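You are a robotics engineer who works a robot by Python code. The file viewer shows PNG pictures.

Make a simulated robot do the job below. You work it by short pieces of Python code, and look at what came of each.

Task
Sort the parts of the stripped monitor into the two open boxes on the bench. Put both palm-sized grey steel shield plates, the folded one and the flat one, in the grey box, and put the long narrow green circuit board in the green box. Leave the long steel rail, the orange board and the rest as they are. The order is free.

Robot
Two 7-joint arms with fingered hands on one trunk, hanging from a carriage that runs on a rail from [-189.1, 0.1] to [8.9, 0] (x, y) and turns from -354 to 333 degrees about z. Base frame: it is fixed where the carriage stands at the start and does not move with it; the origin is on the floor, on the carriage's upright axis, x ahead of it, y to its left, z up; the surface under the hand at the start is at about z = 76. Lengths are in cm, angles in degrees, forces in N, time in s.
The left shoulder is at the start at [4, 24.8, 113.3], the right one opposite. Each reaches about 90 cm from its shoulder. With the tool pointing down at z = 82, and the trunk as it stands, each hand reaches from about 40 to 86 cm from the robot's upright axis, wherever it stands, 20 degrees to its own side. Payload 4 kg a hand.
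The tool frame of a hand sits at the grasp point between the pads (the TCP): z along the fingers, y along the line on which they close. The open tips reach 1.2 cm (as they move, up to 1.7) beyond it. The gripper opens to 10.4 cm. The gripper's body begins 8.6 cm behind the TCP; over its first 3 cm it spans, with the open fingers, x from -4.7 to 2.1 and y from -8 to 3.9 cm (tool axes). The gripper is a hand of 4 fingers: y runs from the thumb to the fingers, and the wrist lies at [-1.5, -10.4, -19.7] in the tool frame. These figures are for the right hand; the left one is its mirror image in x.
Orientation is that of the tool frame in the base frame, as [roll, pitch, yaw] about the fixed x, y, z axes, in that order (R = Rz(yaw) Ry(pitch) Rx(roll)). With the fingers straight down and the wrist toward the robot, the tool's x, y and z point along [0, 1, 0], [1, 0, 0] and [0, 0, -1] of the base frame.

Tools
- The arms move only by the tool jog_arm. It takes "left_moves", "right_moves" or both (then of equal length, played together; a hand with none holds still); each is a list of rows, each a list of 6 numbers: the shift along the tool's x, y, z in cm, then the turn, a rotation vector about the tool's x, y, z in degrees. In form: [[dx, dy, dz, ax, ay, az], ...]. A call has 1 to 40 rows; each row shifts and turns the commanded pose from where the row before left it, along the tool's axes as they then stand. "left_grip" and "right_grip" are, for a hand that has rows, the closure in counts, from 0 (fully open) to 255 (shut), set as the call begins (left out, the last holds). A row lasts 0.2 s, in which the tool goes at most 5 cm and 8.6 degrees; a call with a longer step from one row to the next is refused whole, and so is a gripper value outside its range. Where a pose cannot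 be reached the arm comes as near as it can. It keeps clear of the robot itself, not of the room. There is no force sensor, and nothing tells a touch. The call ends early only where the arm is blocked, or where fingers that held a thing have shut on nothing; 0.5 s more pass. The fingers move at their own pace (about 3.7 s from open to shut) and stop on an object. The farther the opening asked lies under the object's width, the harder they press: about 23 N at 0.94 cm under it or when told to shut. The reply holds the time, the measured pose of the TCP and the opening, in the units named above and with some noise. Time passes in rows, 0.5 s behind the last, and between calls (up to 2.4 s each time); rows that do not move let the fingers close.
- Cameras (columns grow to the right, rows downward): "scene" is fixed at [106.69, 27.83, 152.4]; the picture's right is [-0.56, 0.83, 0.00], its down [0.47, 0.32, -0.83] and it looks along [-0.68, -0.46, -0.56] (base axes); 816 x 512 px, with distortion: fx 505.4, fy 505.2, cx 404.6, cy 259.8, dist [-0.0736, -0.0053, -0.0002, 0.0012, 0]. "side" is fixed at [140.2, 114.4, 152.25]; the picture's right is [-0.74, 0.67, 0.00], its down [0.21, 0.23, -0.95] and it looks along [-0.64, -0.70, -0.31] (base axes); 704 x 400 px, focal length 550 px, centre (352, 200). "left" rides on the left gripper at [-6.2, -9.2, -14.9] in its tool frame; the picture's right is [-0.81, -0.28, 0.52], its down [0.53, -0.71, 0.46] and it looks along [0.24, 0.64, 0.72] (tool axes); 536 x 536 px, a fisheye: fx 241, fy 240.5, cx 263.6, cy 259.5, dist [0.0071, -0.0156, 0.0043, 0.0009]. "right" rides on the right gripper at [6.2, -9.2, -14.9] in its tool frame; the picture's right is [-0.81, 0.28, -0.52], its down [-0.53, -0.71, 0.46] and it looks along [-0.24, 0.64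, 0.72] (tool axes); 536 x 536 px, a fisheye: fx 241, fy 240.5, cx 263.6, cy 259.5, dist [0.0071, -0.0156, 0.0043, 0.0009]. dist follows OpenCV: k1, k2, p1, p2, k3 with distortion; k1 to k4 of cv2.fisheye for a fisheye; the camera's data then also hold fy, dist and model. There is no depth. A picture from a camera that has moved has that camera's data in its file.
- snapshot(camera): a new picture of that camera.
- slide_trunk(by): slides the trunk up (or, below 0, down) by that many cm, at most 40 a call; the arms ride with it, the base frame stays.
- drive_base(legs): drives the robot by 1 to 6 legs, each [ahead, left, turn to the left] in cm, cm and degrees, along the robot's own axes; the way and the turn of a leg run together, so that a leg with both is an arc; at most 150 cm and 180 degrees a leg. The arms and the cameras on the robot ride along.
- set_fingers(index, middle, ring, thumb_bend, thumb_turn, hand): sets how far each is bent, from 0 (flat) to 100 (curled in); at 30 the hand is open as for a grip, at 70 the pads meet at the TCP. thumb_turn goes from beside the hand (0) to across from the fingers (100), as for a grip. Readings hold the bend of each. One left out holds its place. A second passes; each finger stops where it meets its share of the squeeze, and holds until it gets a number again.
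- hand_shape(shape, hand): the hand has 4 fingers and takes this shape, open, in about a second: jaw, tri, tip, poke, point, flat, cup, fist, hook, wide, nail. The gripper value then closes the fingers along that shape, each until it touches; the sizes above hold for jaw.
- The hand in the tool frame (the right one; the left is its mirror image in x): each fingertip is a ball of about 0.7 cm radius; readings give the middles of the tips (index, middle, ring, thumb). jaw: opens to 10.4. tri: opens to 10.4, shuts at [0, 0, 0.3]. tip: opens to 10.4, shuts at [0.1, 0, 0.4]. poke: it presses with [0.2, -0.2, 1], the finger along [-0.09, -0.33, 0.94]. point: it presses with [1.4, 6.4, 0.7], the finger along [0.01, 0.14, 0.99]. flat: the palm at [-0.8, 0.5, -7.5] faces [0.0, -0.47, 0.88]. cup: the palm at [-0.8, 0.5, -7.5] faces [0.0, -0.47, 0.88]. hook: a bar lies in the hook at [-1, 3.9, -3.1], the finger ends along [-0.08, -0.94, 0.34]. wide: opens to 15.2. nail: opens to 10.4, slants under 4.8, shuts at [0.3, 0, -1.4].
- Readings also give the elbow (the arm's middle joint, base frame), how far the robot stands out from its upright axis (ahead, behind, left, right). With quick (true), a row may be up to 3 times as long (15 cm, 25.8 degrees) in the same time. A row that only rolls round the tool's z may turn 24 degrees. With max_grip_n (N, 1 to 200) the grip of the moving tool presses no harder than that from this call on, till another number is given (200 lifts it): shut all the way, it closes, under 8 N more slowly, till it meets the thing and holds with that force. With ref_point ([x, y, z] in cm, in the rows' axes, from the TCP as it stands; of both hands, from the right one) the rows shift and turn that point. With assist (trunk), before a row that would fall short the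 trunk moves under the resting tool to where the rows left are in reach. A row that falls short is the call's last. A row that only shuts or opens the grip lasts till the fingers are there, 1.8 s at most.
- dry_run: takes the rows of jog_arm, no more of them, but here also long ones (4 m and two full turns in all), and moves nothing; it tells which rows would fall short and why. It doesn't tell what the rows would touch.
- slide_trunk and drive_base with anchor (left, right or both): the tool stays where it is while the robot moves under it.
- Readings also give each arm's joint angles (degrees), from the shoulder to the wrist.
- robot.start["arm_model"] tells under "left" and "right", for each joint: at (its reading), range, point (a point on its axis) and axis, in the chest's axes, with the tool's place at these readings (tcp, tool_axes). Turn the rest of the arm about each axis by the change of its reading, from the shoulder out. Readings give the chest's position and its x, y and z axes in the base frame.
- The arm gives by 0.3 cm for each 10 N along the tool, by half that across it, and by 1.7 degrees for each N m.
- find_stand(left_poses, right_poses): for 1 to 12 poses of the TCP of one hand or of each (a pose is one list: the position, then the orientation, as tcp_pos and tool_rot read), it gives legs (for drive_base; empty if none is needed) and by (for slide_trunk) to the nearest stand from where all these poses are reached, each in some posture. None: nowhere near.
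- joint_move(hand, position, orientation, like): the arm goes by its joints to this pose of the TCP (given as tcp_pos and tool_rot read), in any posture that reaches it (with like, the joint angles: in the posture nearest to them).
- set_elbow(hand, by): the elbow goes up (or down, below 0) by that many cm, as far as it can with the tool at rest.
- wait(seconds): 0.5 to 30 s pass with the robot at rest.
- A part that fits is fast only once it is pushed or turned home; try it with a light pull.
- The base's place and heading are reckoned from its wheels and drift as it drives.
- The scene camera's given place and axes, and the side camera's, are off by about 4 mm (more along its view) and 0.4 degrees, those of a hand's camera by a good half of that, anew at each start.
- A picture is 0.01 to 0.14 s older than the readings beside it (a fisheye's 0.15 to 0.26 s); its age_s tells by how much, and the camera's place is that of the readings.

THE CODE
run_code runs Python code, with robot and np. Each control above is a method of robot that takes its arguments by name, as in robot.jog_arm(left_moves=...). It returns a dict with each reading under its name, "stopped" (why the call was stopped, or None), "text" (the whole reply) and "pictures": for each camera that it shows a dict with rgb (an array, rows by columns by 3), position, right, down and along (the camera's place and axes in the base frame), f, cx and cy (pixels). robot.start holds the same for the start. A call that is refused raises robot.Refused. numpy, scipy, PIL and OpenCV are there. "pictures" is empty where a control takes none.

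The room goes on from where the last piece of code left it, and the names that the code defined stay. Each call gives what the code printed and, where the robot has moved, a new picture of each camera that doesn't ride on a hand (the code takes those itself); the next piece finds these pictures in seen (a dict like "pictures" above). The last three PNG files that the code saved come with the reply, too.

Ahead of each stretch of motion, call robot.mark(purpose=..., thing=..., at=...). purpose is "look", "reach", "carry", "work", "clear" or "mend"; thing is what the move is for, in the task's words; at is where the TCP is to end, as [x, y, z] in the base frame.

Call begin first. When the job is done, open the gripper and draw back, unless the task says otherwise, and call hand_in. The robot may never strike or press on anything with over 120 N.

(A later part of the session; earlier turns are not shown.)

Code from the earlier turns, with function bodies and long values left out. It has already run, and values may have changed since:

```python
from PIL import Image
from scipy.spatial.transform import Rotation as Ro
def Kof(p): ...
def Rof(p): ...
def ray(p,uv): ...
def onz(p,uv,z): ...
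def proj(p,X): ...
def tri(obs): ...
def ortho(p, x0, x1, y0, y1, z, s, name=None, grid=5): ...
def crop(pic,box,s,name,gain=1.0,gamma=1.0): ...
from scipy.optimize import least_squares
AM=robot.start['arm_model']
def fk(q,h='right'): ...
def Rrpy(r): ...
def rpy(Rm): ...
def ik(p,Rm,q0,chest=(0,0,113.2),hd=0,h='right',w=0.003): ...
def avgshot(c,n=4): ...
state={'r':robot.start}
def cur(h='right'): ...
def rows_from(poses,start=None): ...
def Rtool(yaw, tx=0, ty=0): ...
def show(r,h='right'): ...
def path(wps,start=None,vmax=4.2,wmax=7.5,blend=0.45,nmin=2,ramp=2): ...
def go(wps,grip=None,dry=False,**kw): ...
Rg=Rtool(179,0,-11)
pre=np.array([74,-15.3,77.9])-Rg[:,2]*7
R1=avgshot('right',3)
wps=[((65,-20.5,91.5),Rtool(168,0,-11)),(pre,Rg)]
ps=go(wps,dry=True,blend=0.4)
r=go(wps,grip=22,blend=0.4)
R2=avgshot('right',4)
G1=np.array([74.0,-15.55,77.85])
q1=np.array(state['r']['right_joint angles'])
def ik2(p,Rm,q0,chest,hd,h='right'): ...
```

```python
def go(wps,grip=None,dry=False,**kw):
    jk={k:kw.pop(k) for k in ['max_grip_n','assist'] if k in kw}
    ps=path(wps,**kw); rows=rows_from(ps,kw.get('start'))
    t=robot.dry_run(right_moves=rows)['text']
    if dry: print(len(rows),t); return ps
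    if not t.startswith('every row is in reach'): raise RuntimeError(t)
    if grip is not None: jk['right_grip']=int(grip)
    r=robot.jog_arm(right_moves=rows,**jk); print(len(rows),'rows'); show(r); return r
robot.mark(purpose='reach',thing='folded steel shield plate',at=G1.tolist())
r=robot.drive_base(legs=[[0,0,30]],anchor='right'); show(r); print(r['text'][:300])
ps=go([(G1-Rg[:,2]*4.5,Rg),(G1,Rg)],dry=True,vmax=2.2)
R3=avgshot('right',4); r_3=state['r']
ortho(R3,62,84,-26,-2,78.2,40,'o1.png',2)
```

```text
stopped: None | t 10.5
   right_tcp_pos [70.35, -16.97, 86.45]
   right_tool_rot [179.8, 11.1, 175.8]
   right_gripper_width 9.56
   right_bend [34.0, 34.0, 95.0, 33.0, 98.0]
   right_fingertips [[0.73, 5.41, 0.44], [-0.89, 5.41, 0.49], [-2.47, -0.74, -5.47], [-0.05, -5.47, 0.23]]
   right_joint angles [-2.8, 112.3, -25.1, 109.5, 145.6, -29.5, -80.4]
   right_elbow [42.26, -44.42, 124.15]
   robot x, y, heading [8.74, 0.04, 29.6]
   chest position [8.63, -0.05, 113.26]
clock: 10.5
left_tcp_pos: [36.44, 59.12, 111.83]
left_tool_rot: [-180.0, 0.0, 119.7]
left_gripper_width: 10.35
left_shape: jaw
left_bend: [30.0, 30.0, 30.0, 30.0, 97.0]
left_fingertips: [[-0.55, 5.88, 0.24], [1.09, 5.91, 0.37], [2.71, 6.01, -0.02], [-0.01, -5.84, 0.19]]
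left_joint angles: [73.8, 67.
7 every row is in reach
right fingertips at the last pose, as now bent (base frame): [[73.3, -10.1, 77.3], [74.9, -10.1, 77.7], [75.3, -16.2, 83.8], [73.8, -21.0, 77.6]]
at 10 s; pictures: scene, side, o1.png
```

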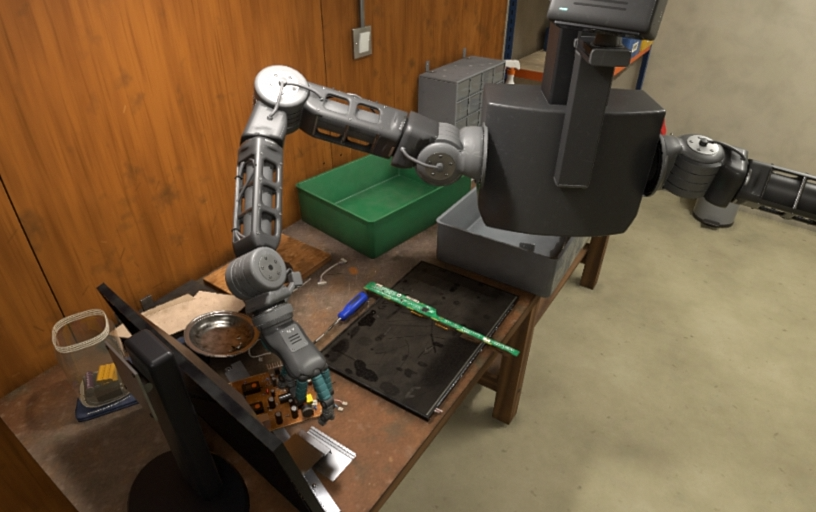

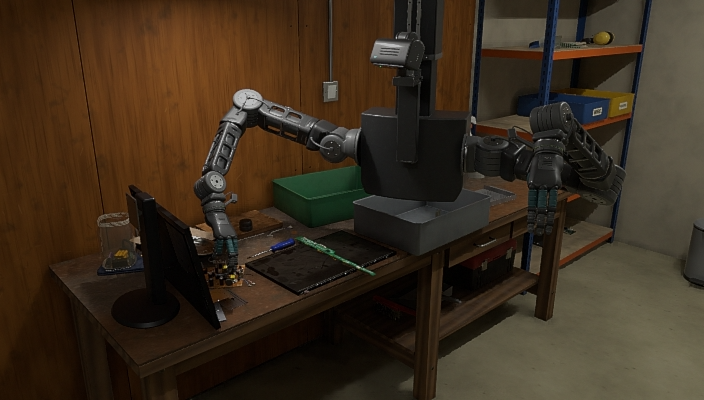

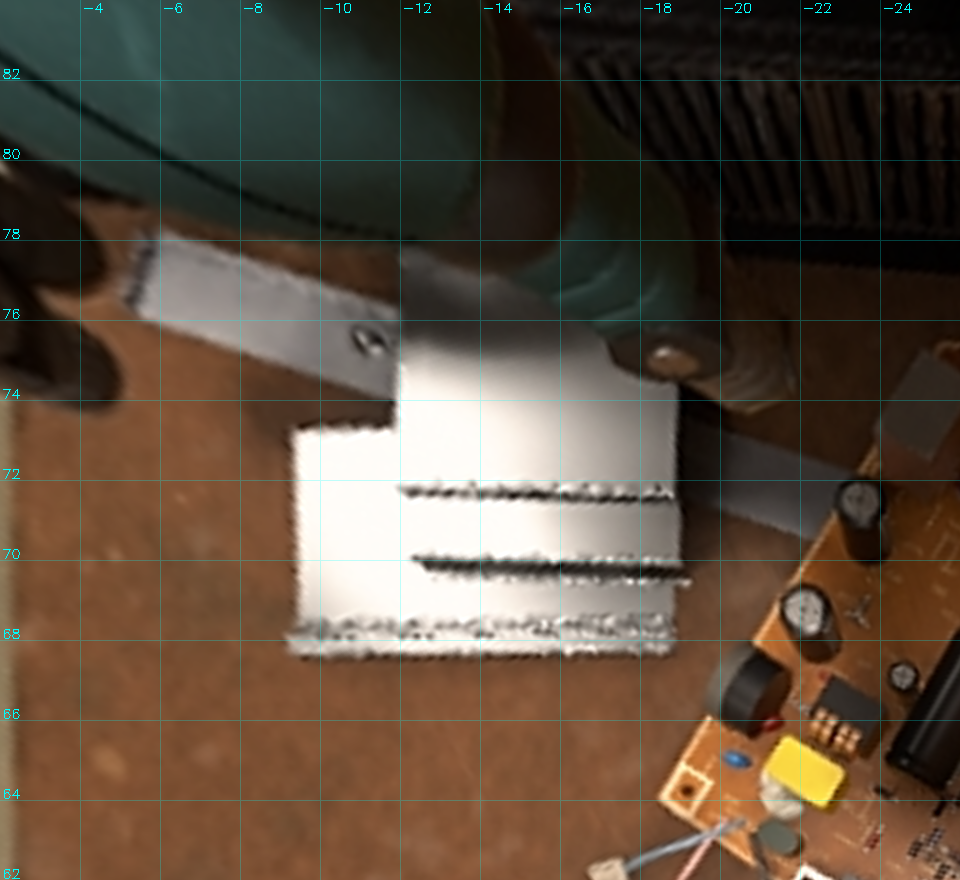

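```python
G1=np.array([73.9,-15.4,78.25])
r=go([(G1-Rg[:,2]*4.0,Rg),(G1,Rg)],vmax=2.2,grip=32)
R4=avgshot('right',4); r_4=state['r']
crop(R4,(130,170,390,470),4,'c1.png',1.0,0.8)
ortho(R4,62,84,-26,-2,78.2,40,'o1.png',2)
S4=avgshot('scene',3)
crop(S4,(242,380,372,500),8,'c3.png',1.0,0.8)
```

```text
7 rows
stopped: None | t 12.2
   right_tcp_pos [73.92, -15.34, 78.27]
   right_tool_rot [179.9, 10.9, 178.8]
   right_gripper_width 9.09
   right_bend [35.0, 35.0, 95.0, 36.0, 98.0]
   right_fingertips [[0.8, 5.16, 0.32], [-0.89, 5.26, 0.37], [-2.47, -0.74, -5.47], [0.05, -5.43, 0.29]]
   right_joint angles [-47.5, 103.3, 15.6, 95.9, 139.8, -30.7, -84.2]
   right_elbow [46.89, -42.85, 116.7]
   robot x, y, heading [8.74, 0.04, 29.6]
   chest position [8.63, -0.06, 113.21]
at 12 s; pictures: scene, side, c1.png, o1.png, c3.png
```

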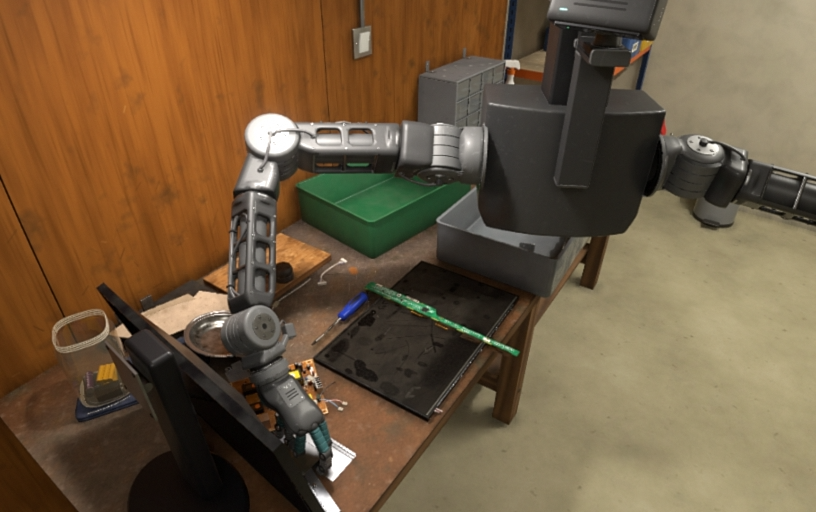

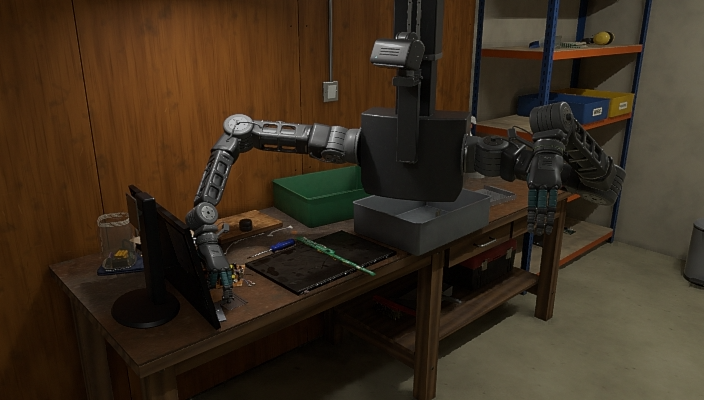

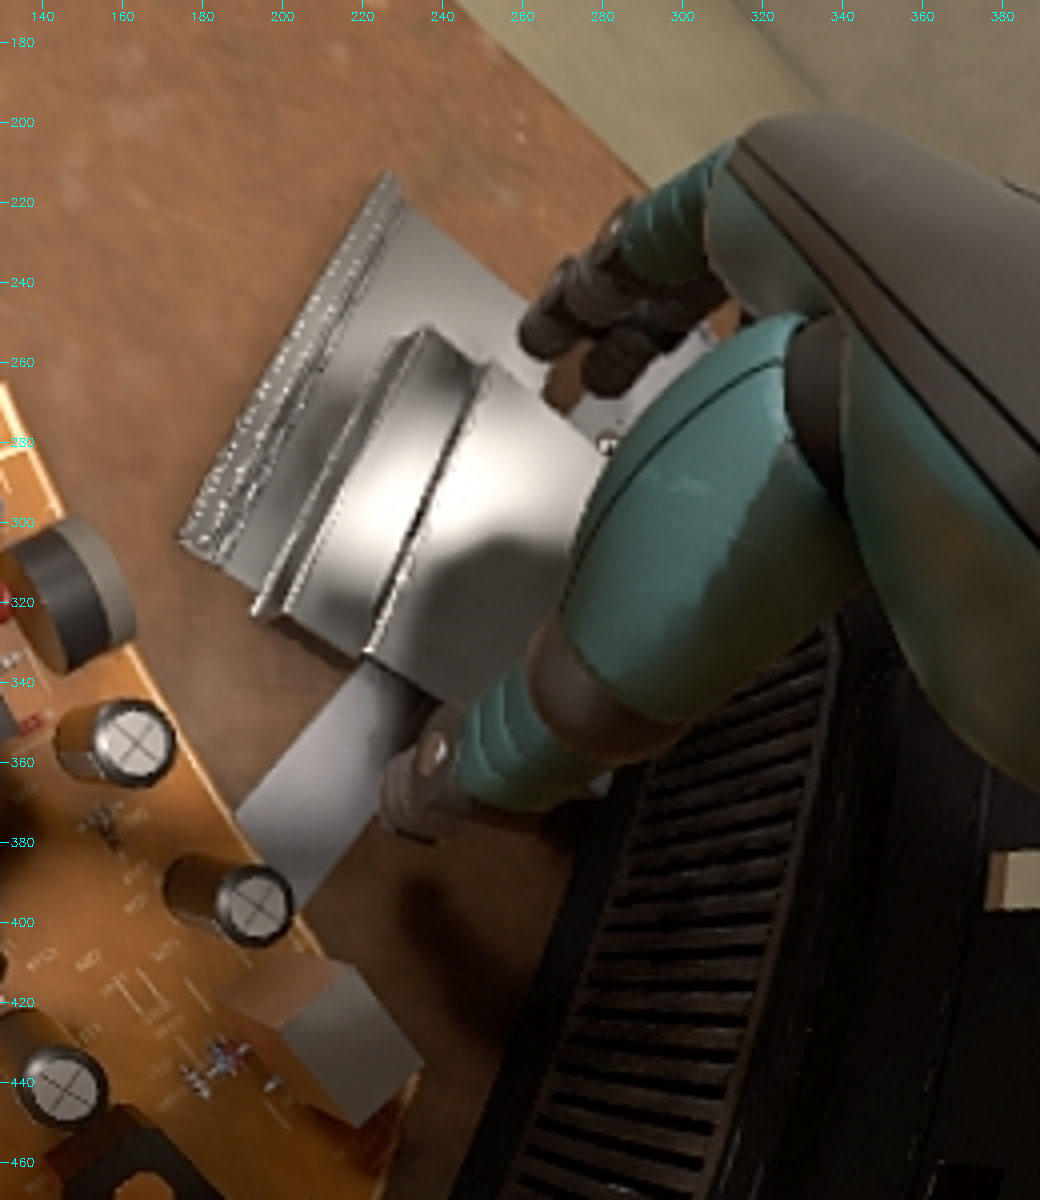

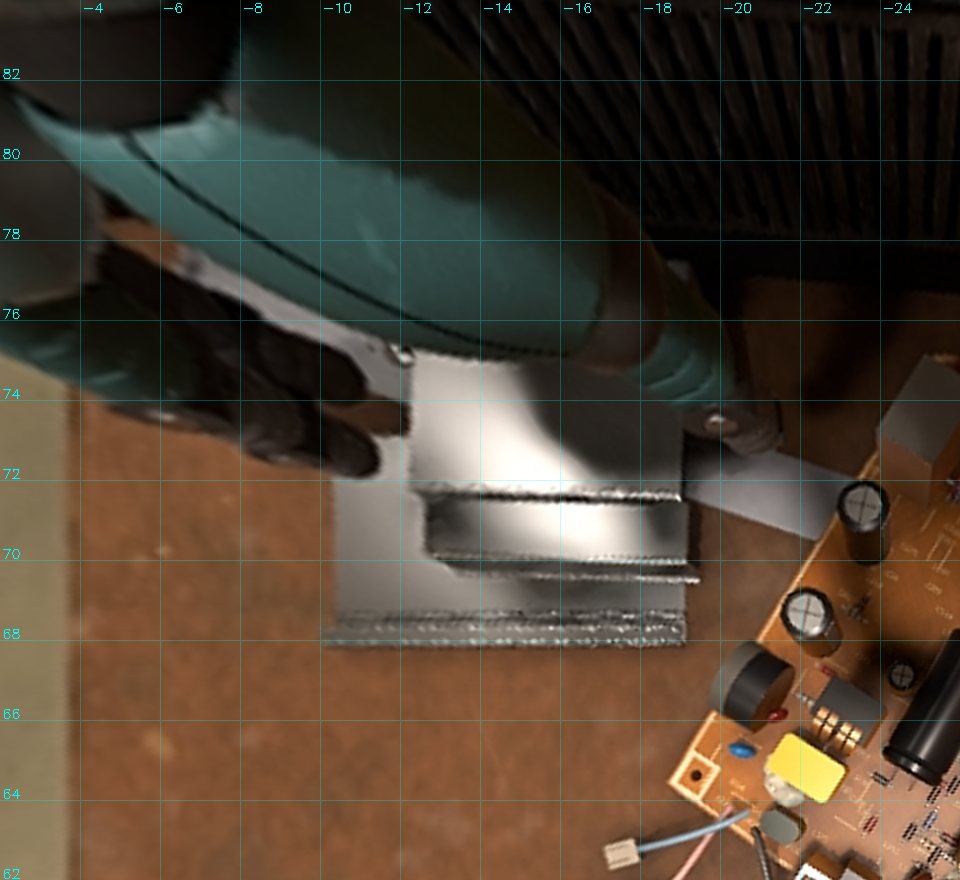

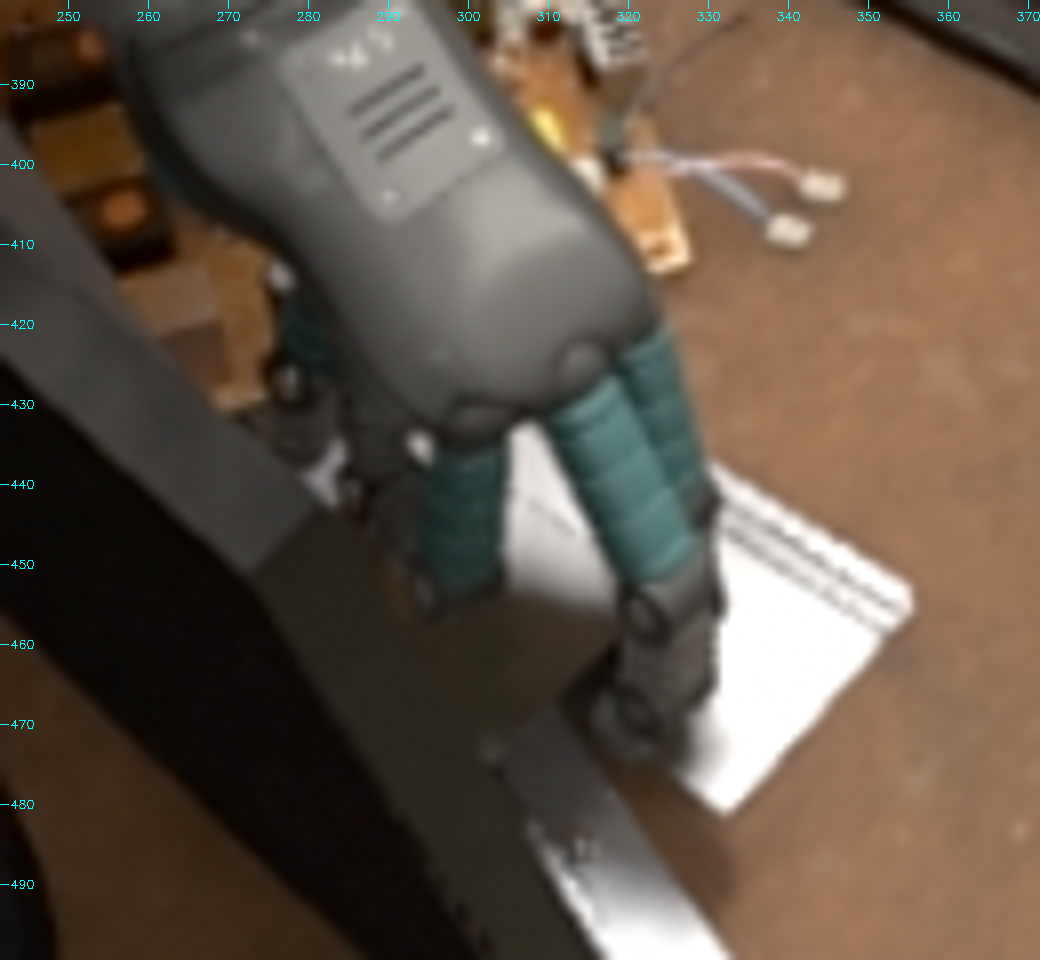

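```python
print(R3['position'],R4['position'])
a=[ortho(p,63,80,-25,-5,76.1,30,None,2) for p in [R2,R3,R4,R1]]
Image.fromarray(np.vstack([np.hstack(a[:2]),np.hstack(a[2:])])).save('o1.png')
crop(R3,(130,240,290,410),6,'c1.png',1.0,1.2)
crop(R4,(120,200,300,410),5,'c2.png',1.0,0.8)
```

```text
[ 60.7  -25.67  99.95] [ 64.77 -24.45  91.7 ]
at 12 s; pictures: o1.png, c1.png, c2.png
```

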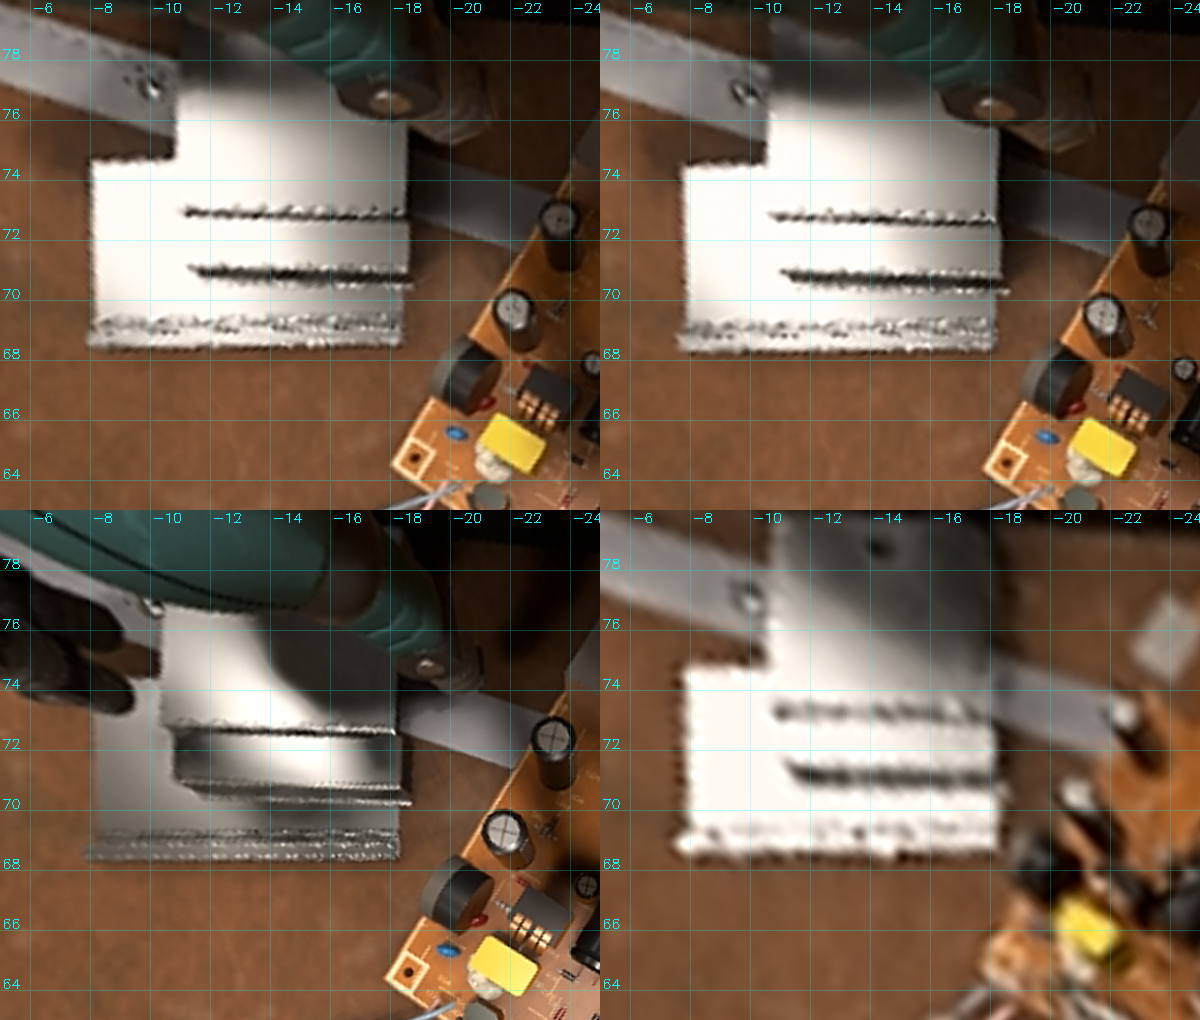

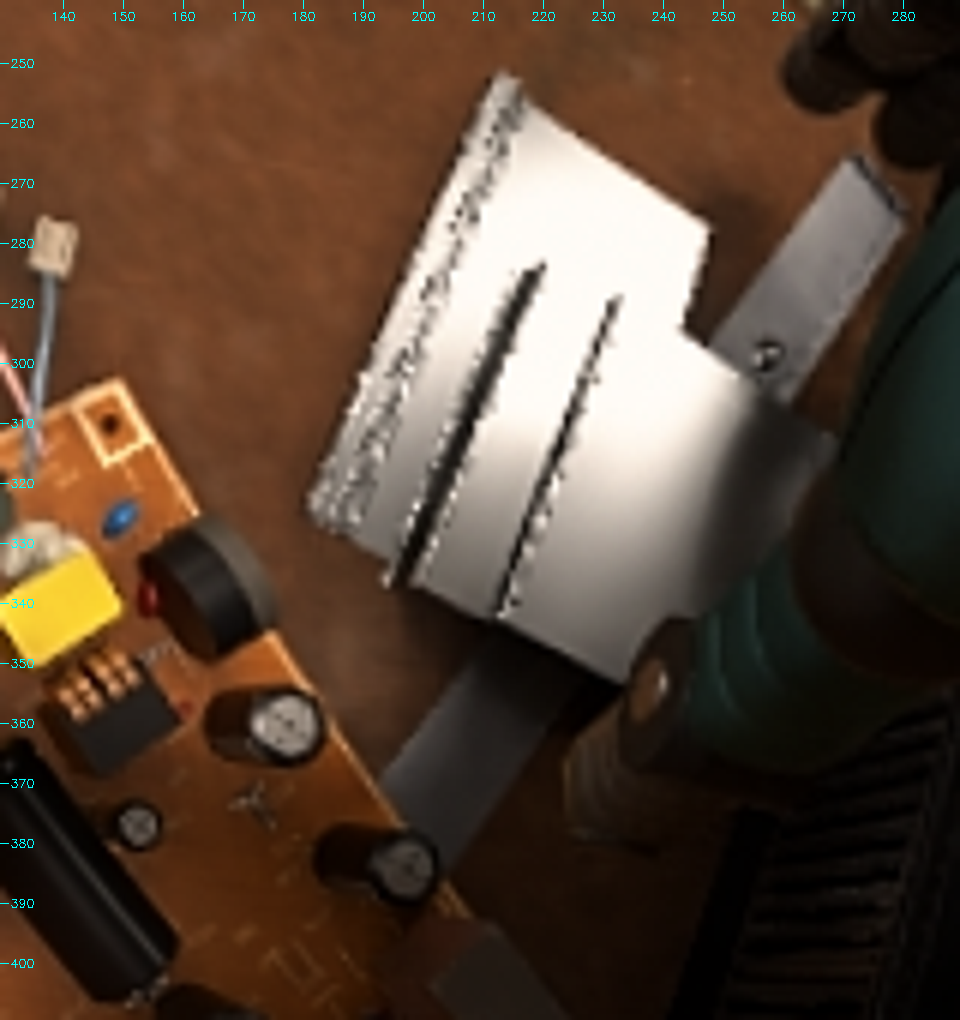

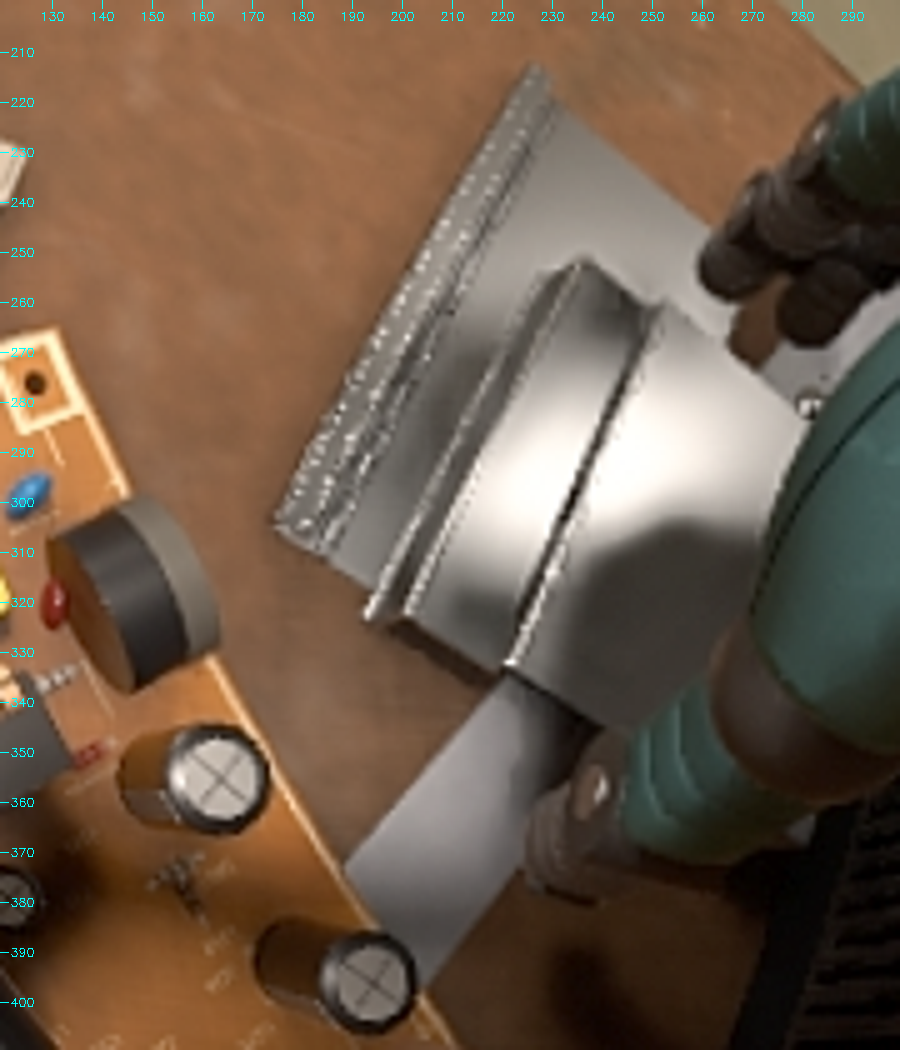

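```python
G1=np.array([74.0,-15.33,77.75])
rows=rows_from([(G1,Rg)])+[[0]*6]*5
r=robot.jog_arm(right_moves=rows,right_grip=255,max_grip_n=10); show(r)
R5=avgshot('right',2)
crop(R5,(130,170,390,470),4,'c1.png',1.0,0.8)
```

```text
stopped: None | t 13.9
   right_tcp_pos [73.86, -15.38, 77.71]
   right_tool_rot [180.0, 11.0, 179.3]
   right_gripper_width 6.48
   right_bend [44.0, 45.0, 95.0, 46.0, 99.0]
   right_fingertips [[0.91, 4.01, 0.44], [-0.93, 3.97, 0.45], [-2.49, -0.66, -5.6], [-0.02, -4.04, 0.33]]
   right_joint angles [-49.8, 103.7, 17.1, 95.2, 141.1, -30.5, -85.9]
   right_elbow [46.89, -42.6, 116.36]
   robot x, y, heading [8.74, 0.04, 29.6]
   chest position [8.63, -0.06, 113.21]
at 14 s; pictures: scene, side, c1.png
```

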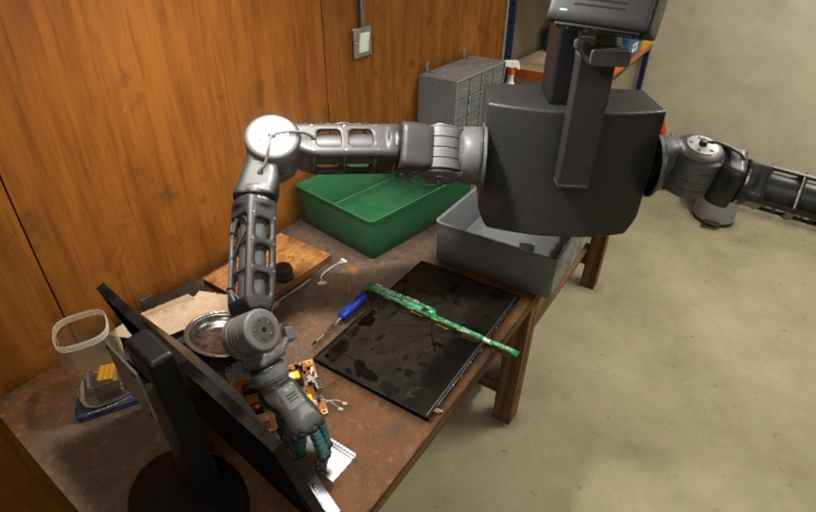

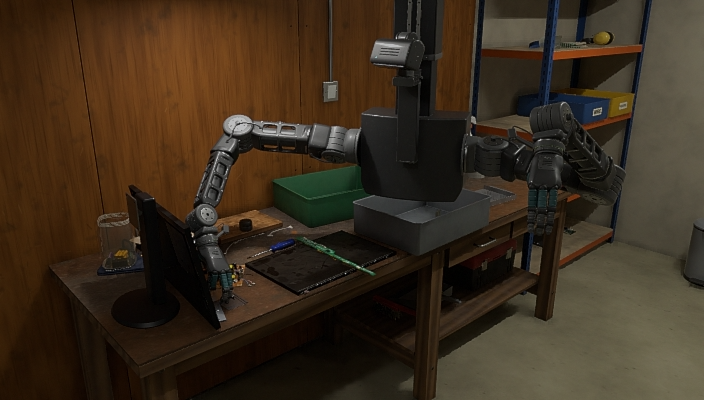

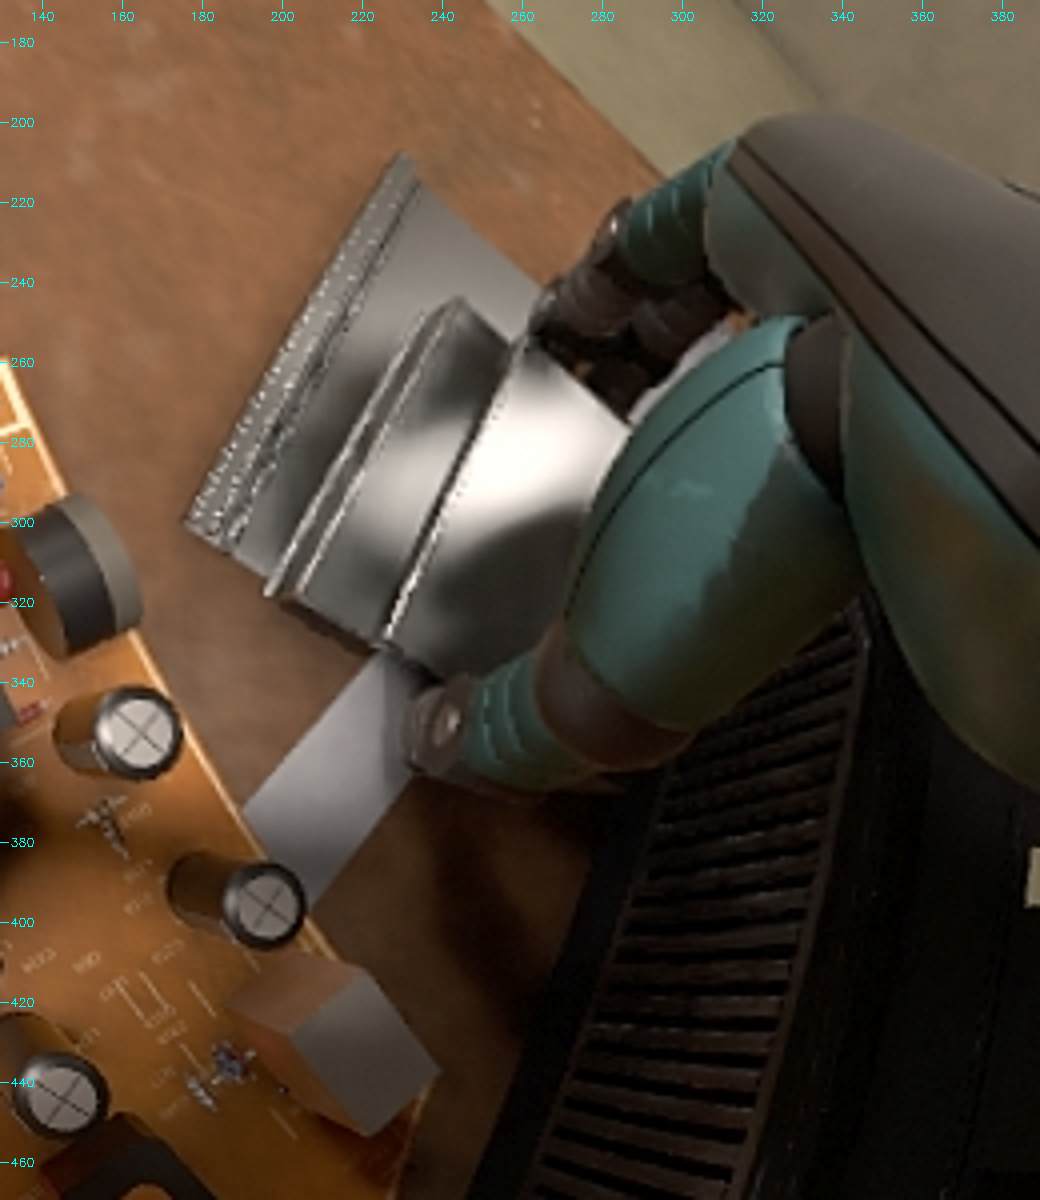

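```python
robot.mark(purpose='carry',thing='folded steel shield plate',at=[-2,-13,78.5])
ps=go([((72.3,-15.3,82.5),Rg),((55,-13,95),Rg)],dry=True)
r=go([((72.3,-15.3,82.5),Rg)],vmax=1.6,ramp=1)
R6=avgshot('right',2)
crop(R6,(130,170,390,470),4,'c1.png',1.0,0.8)
```

```text
9 every row is in reach
right fingertips at the last pose, as now bent (base frame): [[54.2, -8.9, 94.5], [56.0, -8.9, 94.8], [56.3, -13.6, 101.0], [54.9, -16.9, 94.7]]
5 rows
stopped: None | t 15.3
   right_tcp_pos [72.39, -15.19, 82.44]
   right_tool_rot [179.9, 11.2, 178.7]
   right_gripper_width 5.63
   right_bend [46.0, 51.0, 100.0, 49.0, 100.0]
   right_fingertips [[0.93, 3.81, 0.46], [-0.92, 3.22, 0.3], [-2.53, -0.51, -6.49], [-0.02, -3.49, 0.29]]
   right_joint angles [-22.3, 100.3, -2.4, 102.4, 129.7, -34.8, -73.8]
   right_elbow [44.45, -44.96, 117.34]
   robot x, y, heading [8.74, 0.04, 29.6]
   chest position [8.63, -0.05, 113.28]
at 15 s; pictures: scene, side, c1.png
```

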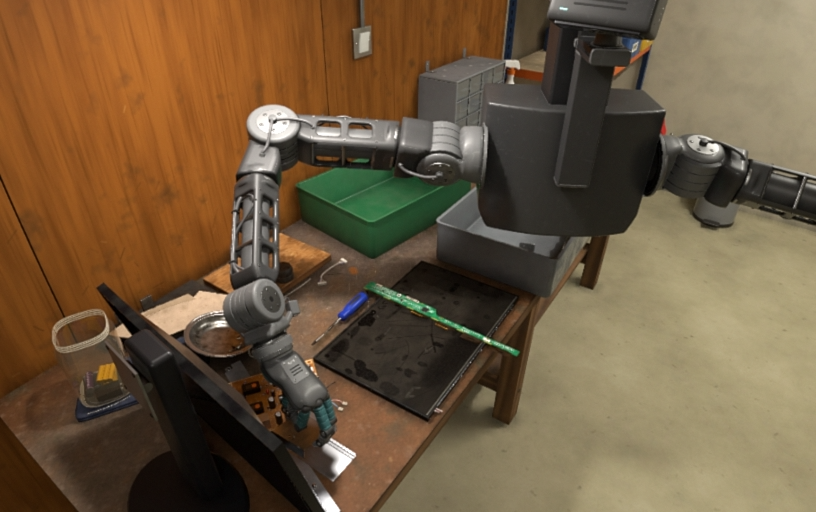

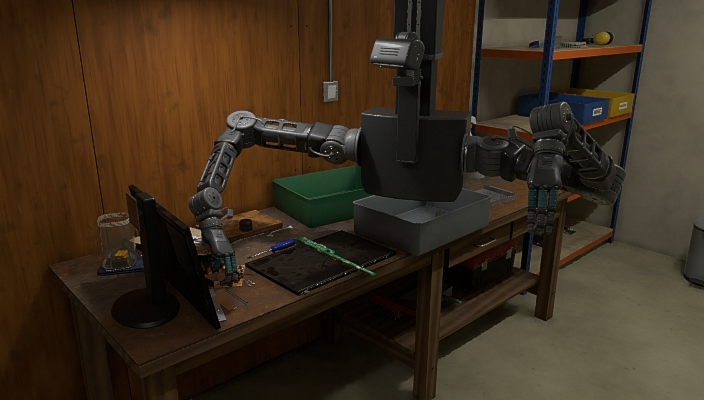

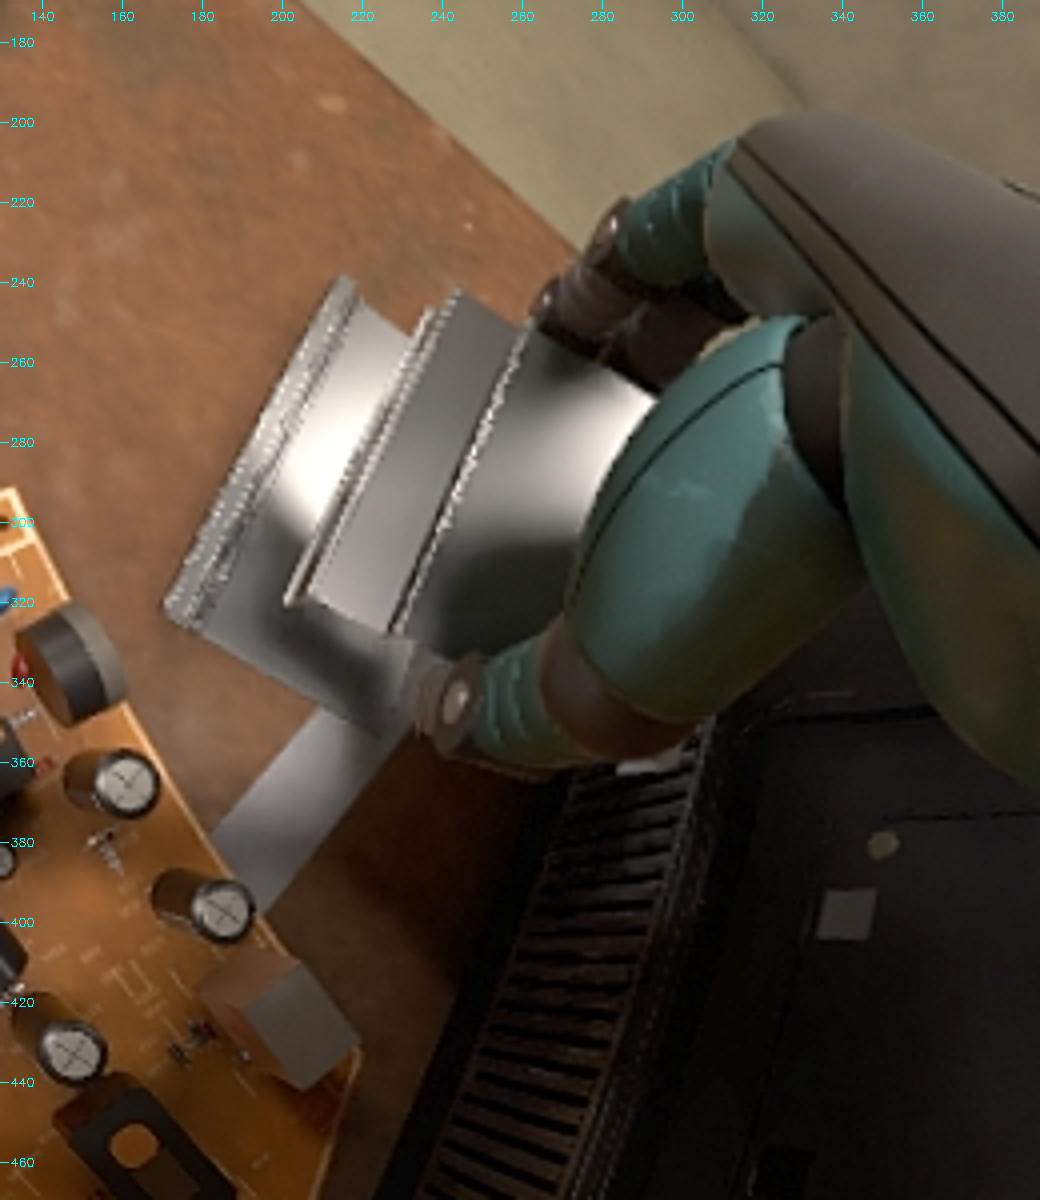

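```python
r=go([((66,-14.5,89),Rg),((55,-13,95),Rtool(179,0,-6))],vmax=3.5)
R7=avgshot('right',3); r_7=state['r']; S7=avgshot('scene',4); D7=avgshot('side',4)
crop(S7,(262,410,372,510),10,'c3.png',1.0,1.6)
def drive_to(x,hd=None,**kw):
    cx,cy,h=state['r']['robot x, y, heading']; a=np.radians(h); d=x-cx
    legs=[[float(d*np.cos(a)),float(-d*np.sin(a)),0.0]]
    r=robot.drive_base(legs=legs,**kw); show(r); return r
if r['stopped'] is None and r['right_gripper_width']>4.5:
    r=drive_to(-48)
R8=avgshot('right',3); r_8=state['r']; S8=avgshot('scene',3)
crop(R8,(0,0,536,536),2,'c1.png',1.2,0.8)
crop(S8,(420,100,620,300),5,'c2.png',1.2,0.8)
```

```text
9 rows
stopped: None | t 17.6
   right_tcp_pos [54.82, -12.98, 95.1]
   right_tool_rot [-179.8, 6.1, 179.2]
   right_gripper_width 5.07
   right_bend [48.0, 52.0, 100.0, 50.0, 100.0]
   right_fingertips [[0.93, 3.49, 0.41], [-0.88, 2.94, 0.44], [-2.51, -0.42, -6.58], [0.11, -3.09, 0.16]]
   right_joint angles [28.2, 127.4, -40.7, 137.9, 142.0, -33.6, -63.4]
   right_elbow [31.78, -46.2, 130.57]
   robot x, y, heading [8.74, 0.04, 29.6]
   chest position [8.59, -0.03, 113.18]
stopped: None | t 20.9
   right_tcp_pos [-1.8, -13.25, 95.26]
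   right_tool_rot [-179.8, 6.2, 179.0]
   right_gripper_width 5.08
   right_bend [48.0, 52.0, 100.0, 51.0, 100.0]
   right_fingertips [[0.78, 3.59, 0.42], [-0.88, 2.94, 0.44], [-2.51, -0.42, -6.58], [0.11, -3.09, 0.16]]
   right_joint angles [28.1, 127.4, -40.6, 137.8, 142.0, -33.6, -63.4]
   right_elbow [-24.84, -46.5, 130.27]
   robot x, y, heading [-47.92, 0.17, 29.3]
   chest position [-48.13, 0.01, 113.34]
at 21 s; pictures: scene, side, c3.png, c1.png, c2.png
```

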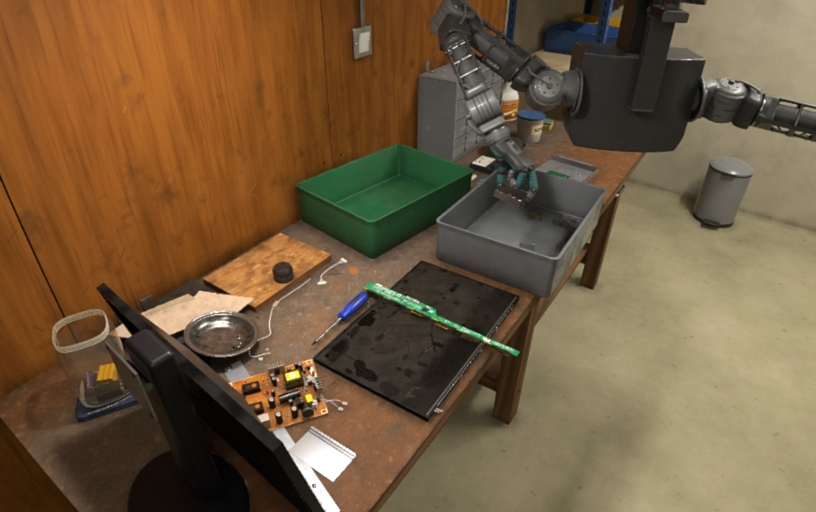

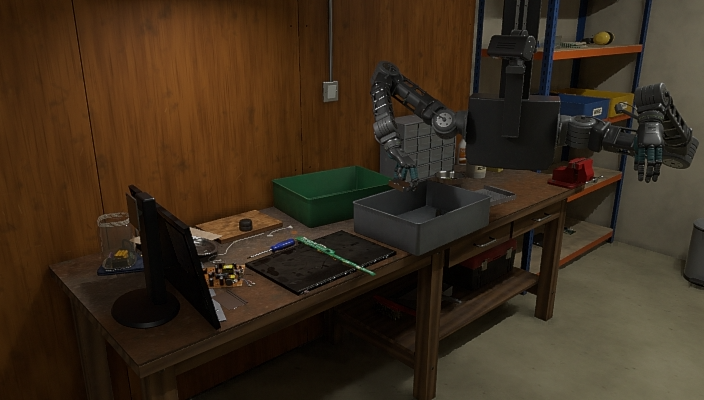

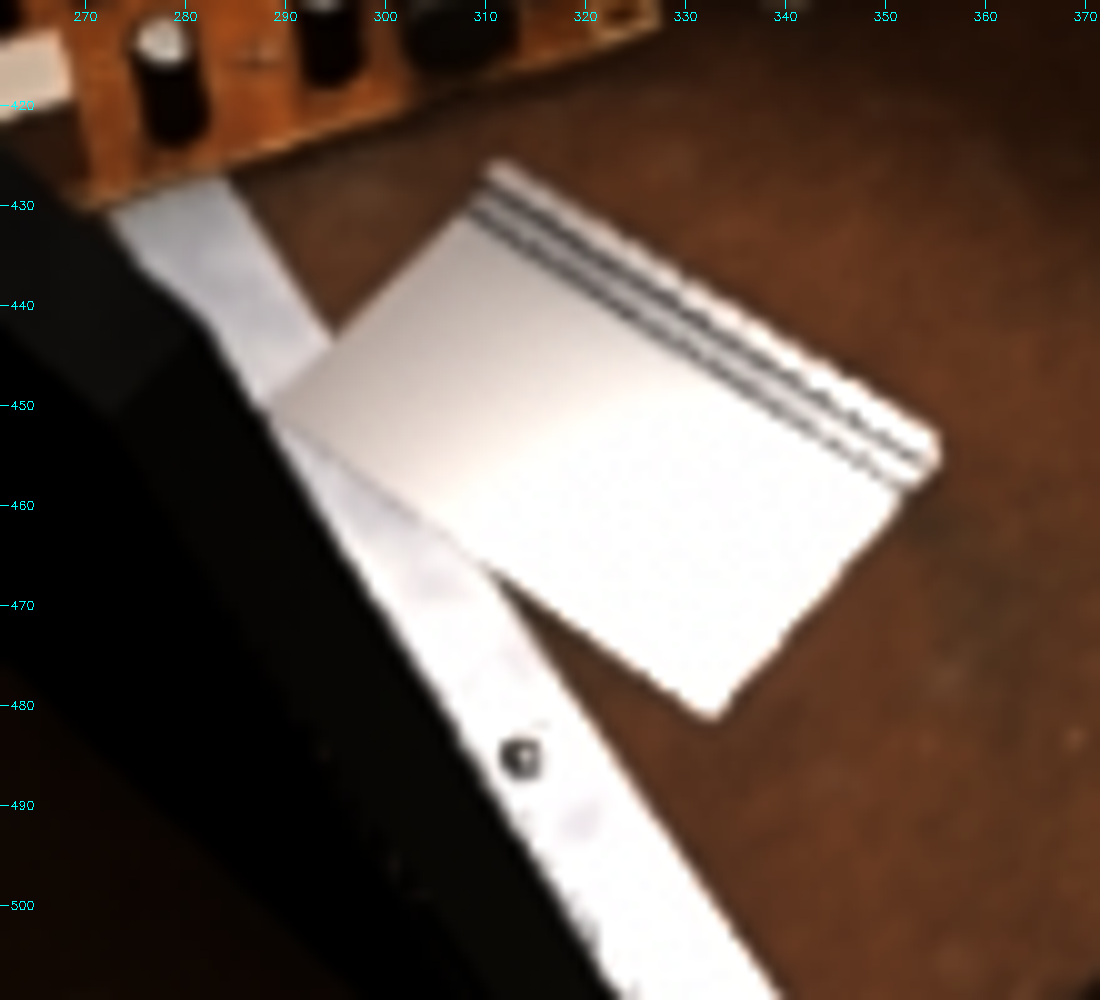

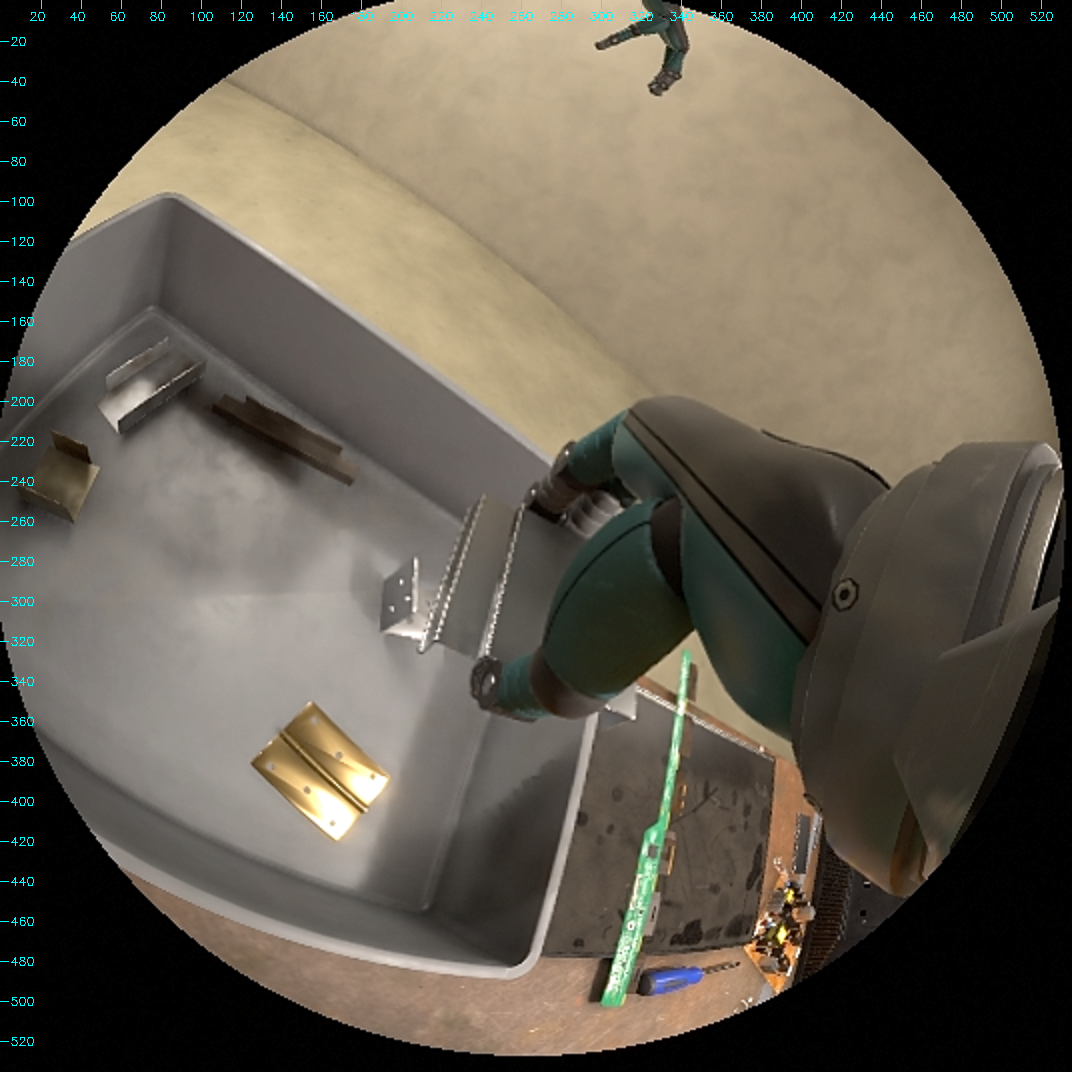

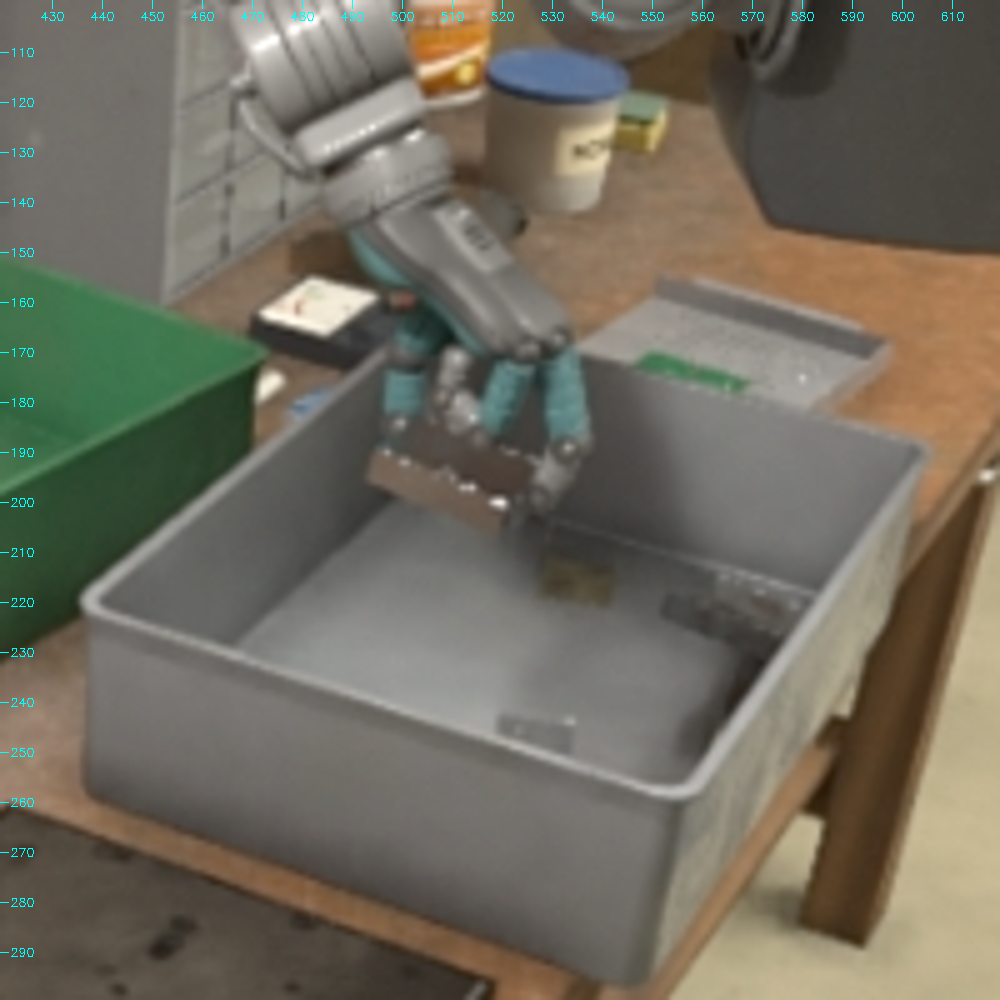

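```python
ortho(R8,-36,14,-32,6,76.4,20,'o1.png',5)
crop(R8,(180,230,340,380),6,'c1.png',1.2,0.7)
D8=avgshot('side',3)
crop(D8,(380,150,440,205),14,'c2.png',2.0,0.7)
print(onz(R8,[(83,97),(265,486)],88))
```

```text
[[-35.11   1.6   88.  ]
 [  9.79 -28.65  88.  ]]
at 21 s; pictures: o1.png, c1.png, c2.png
```

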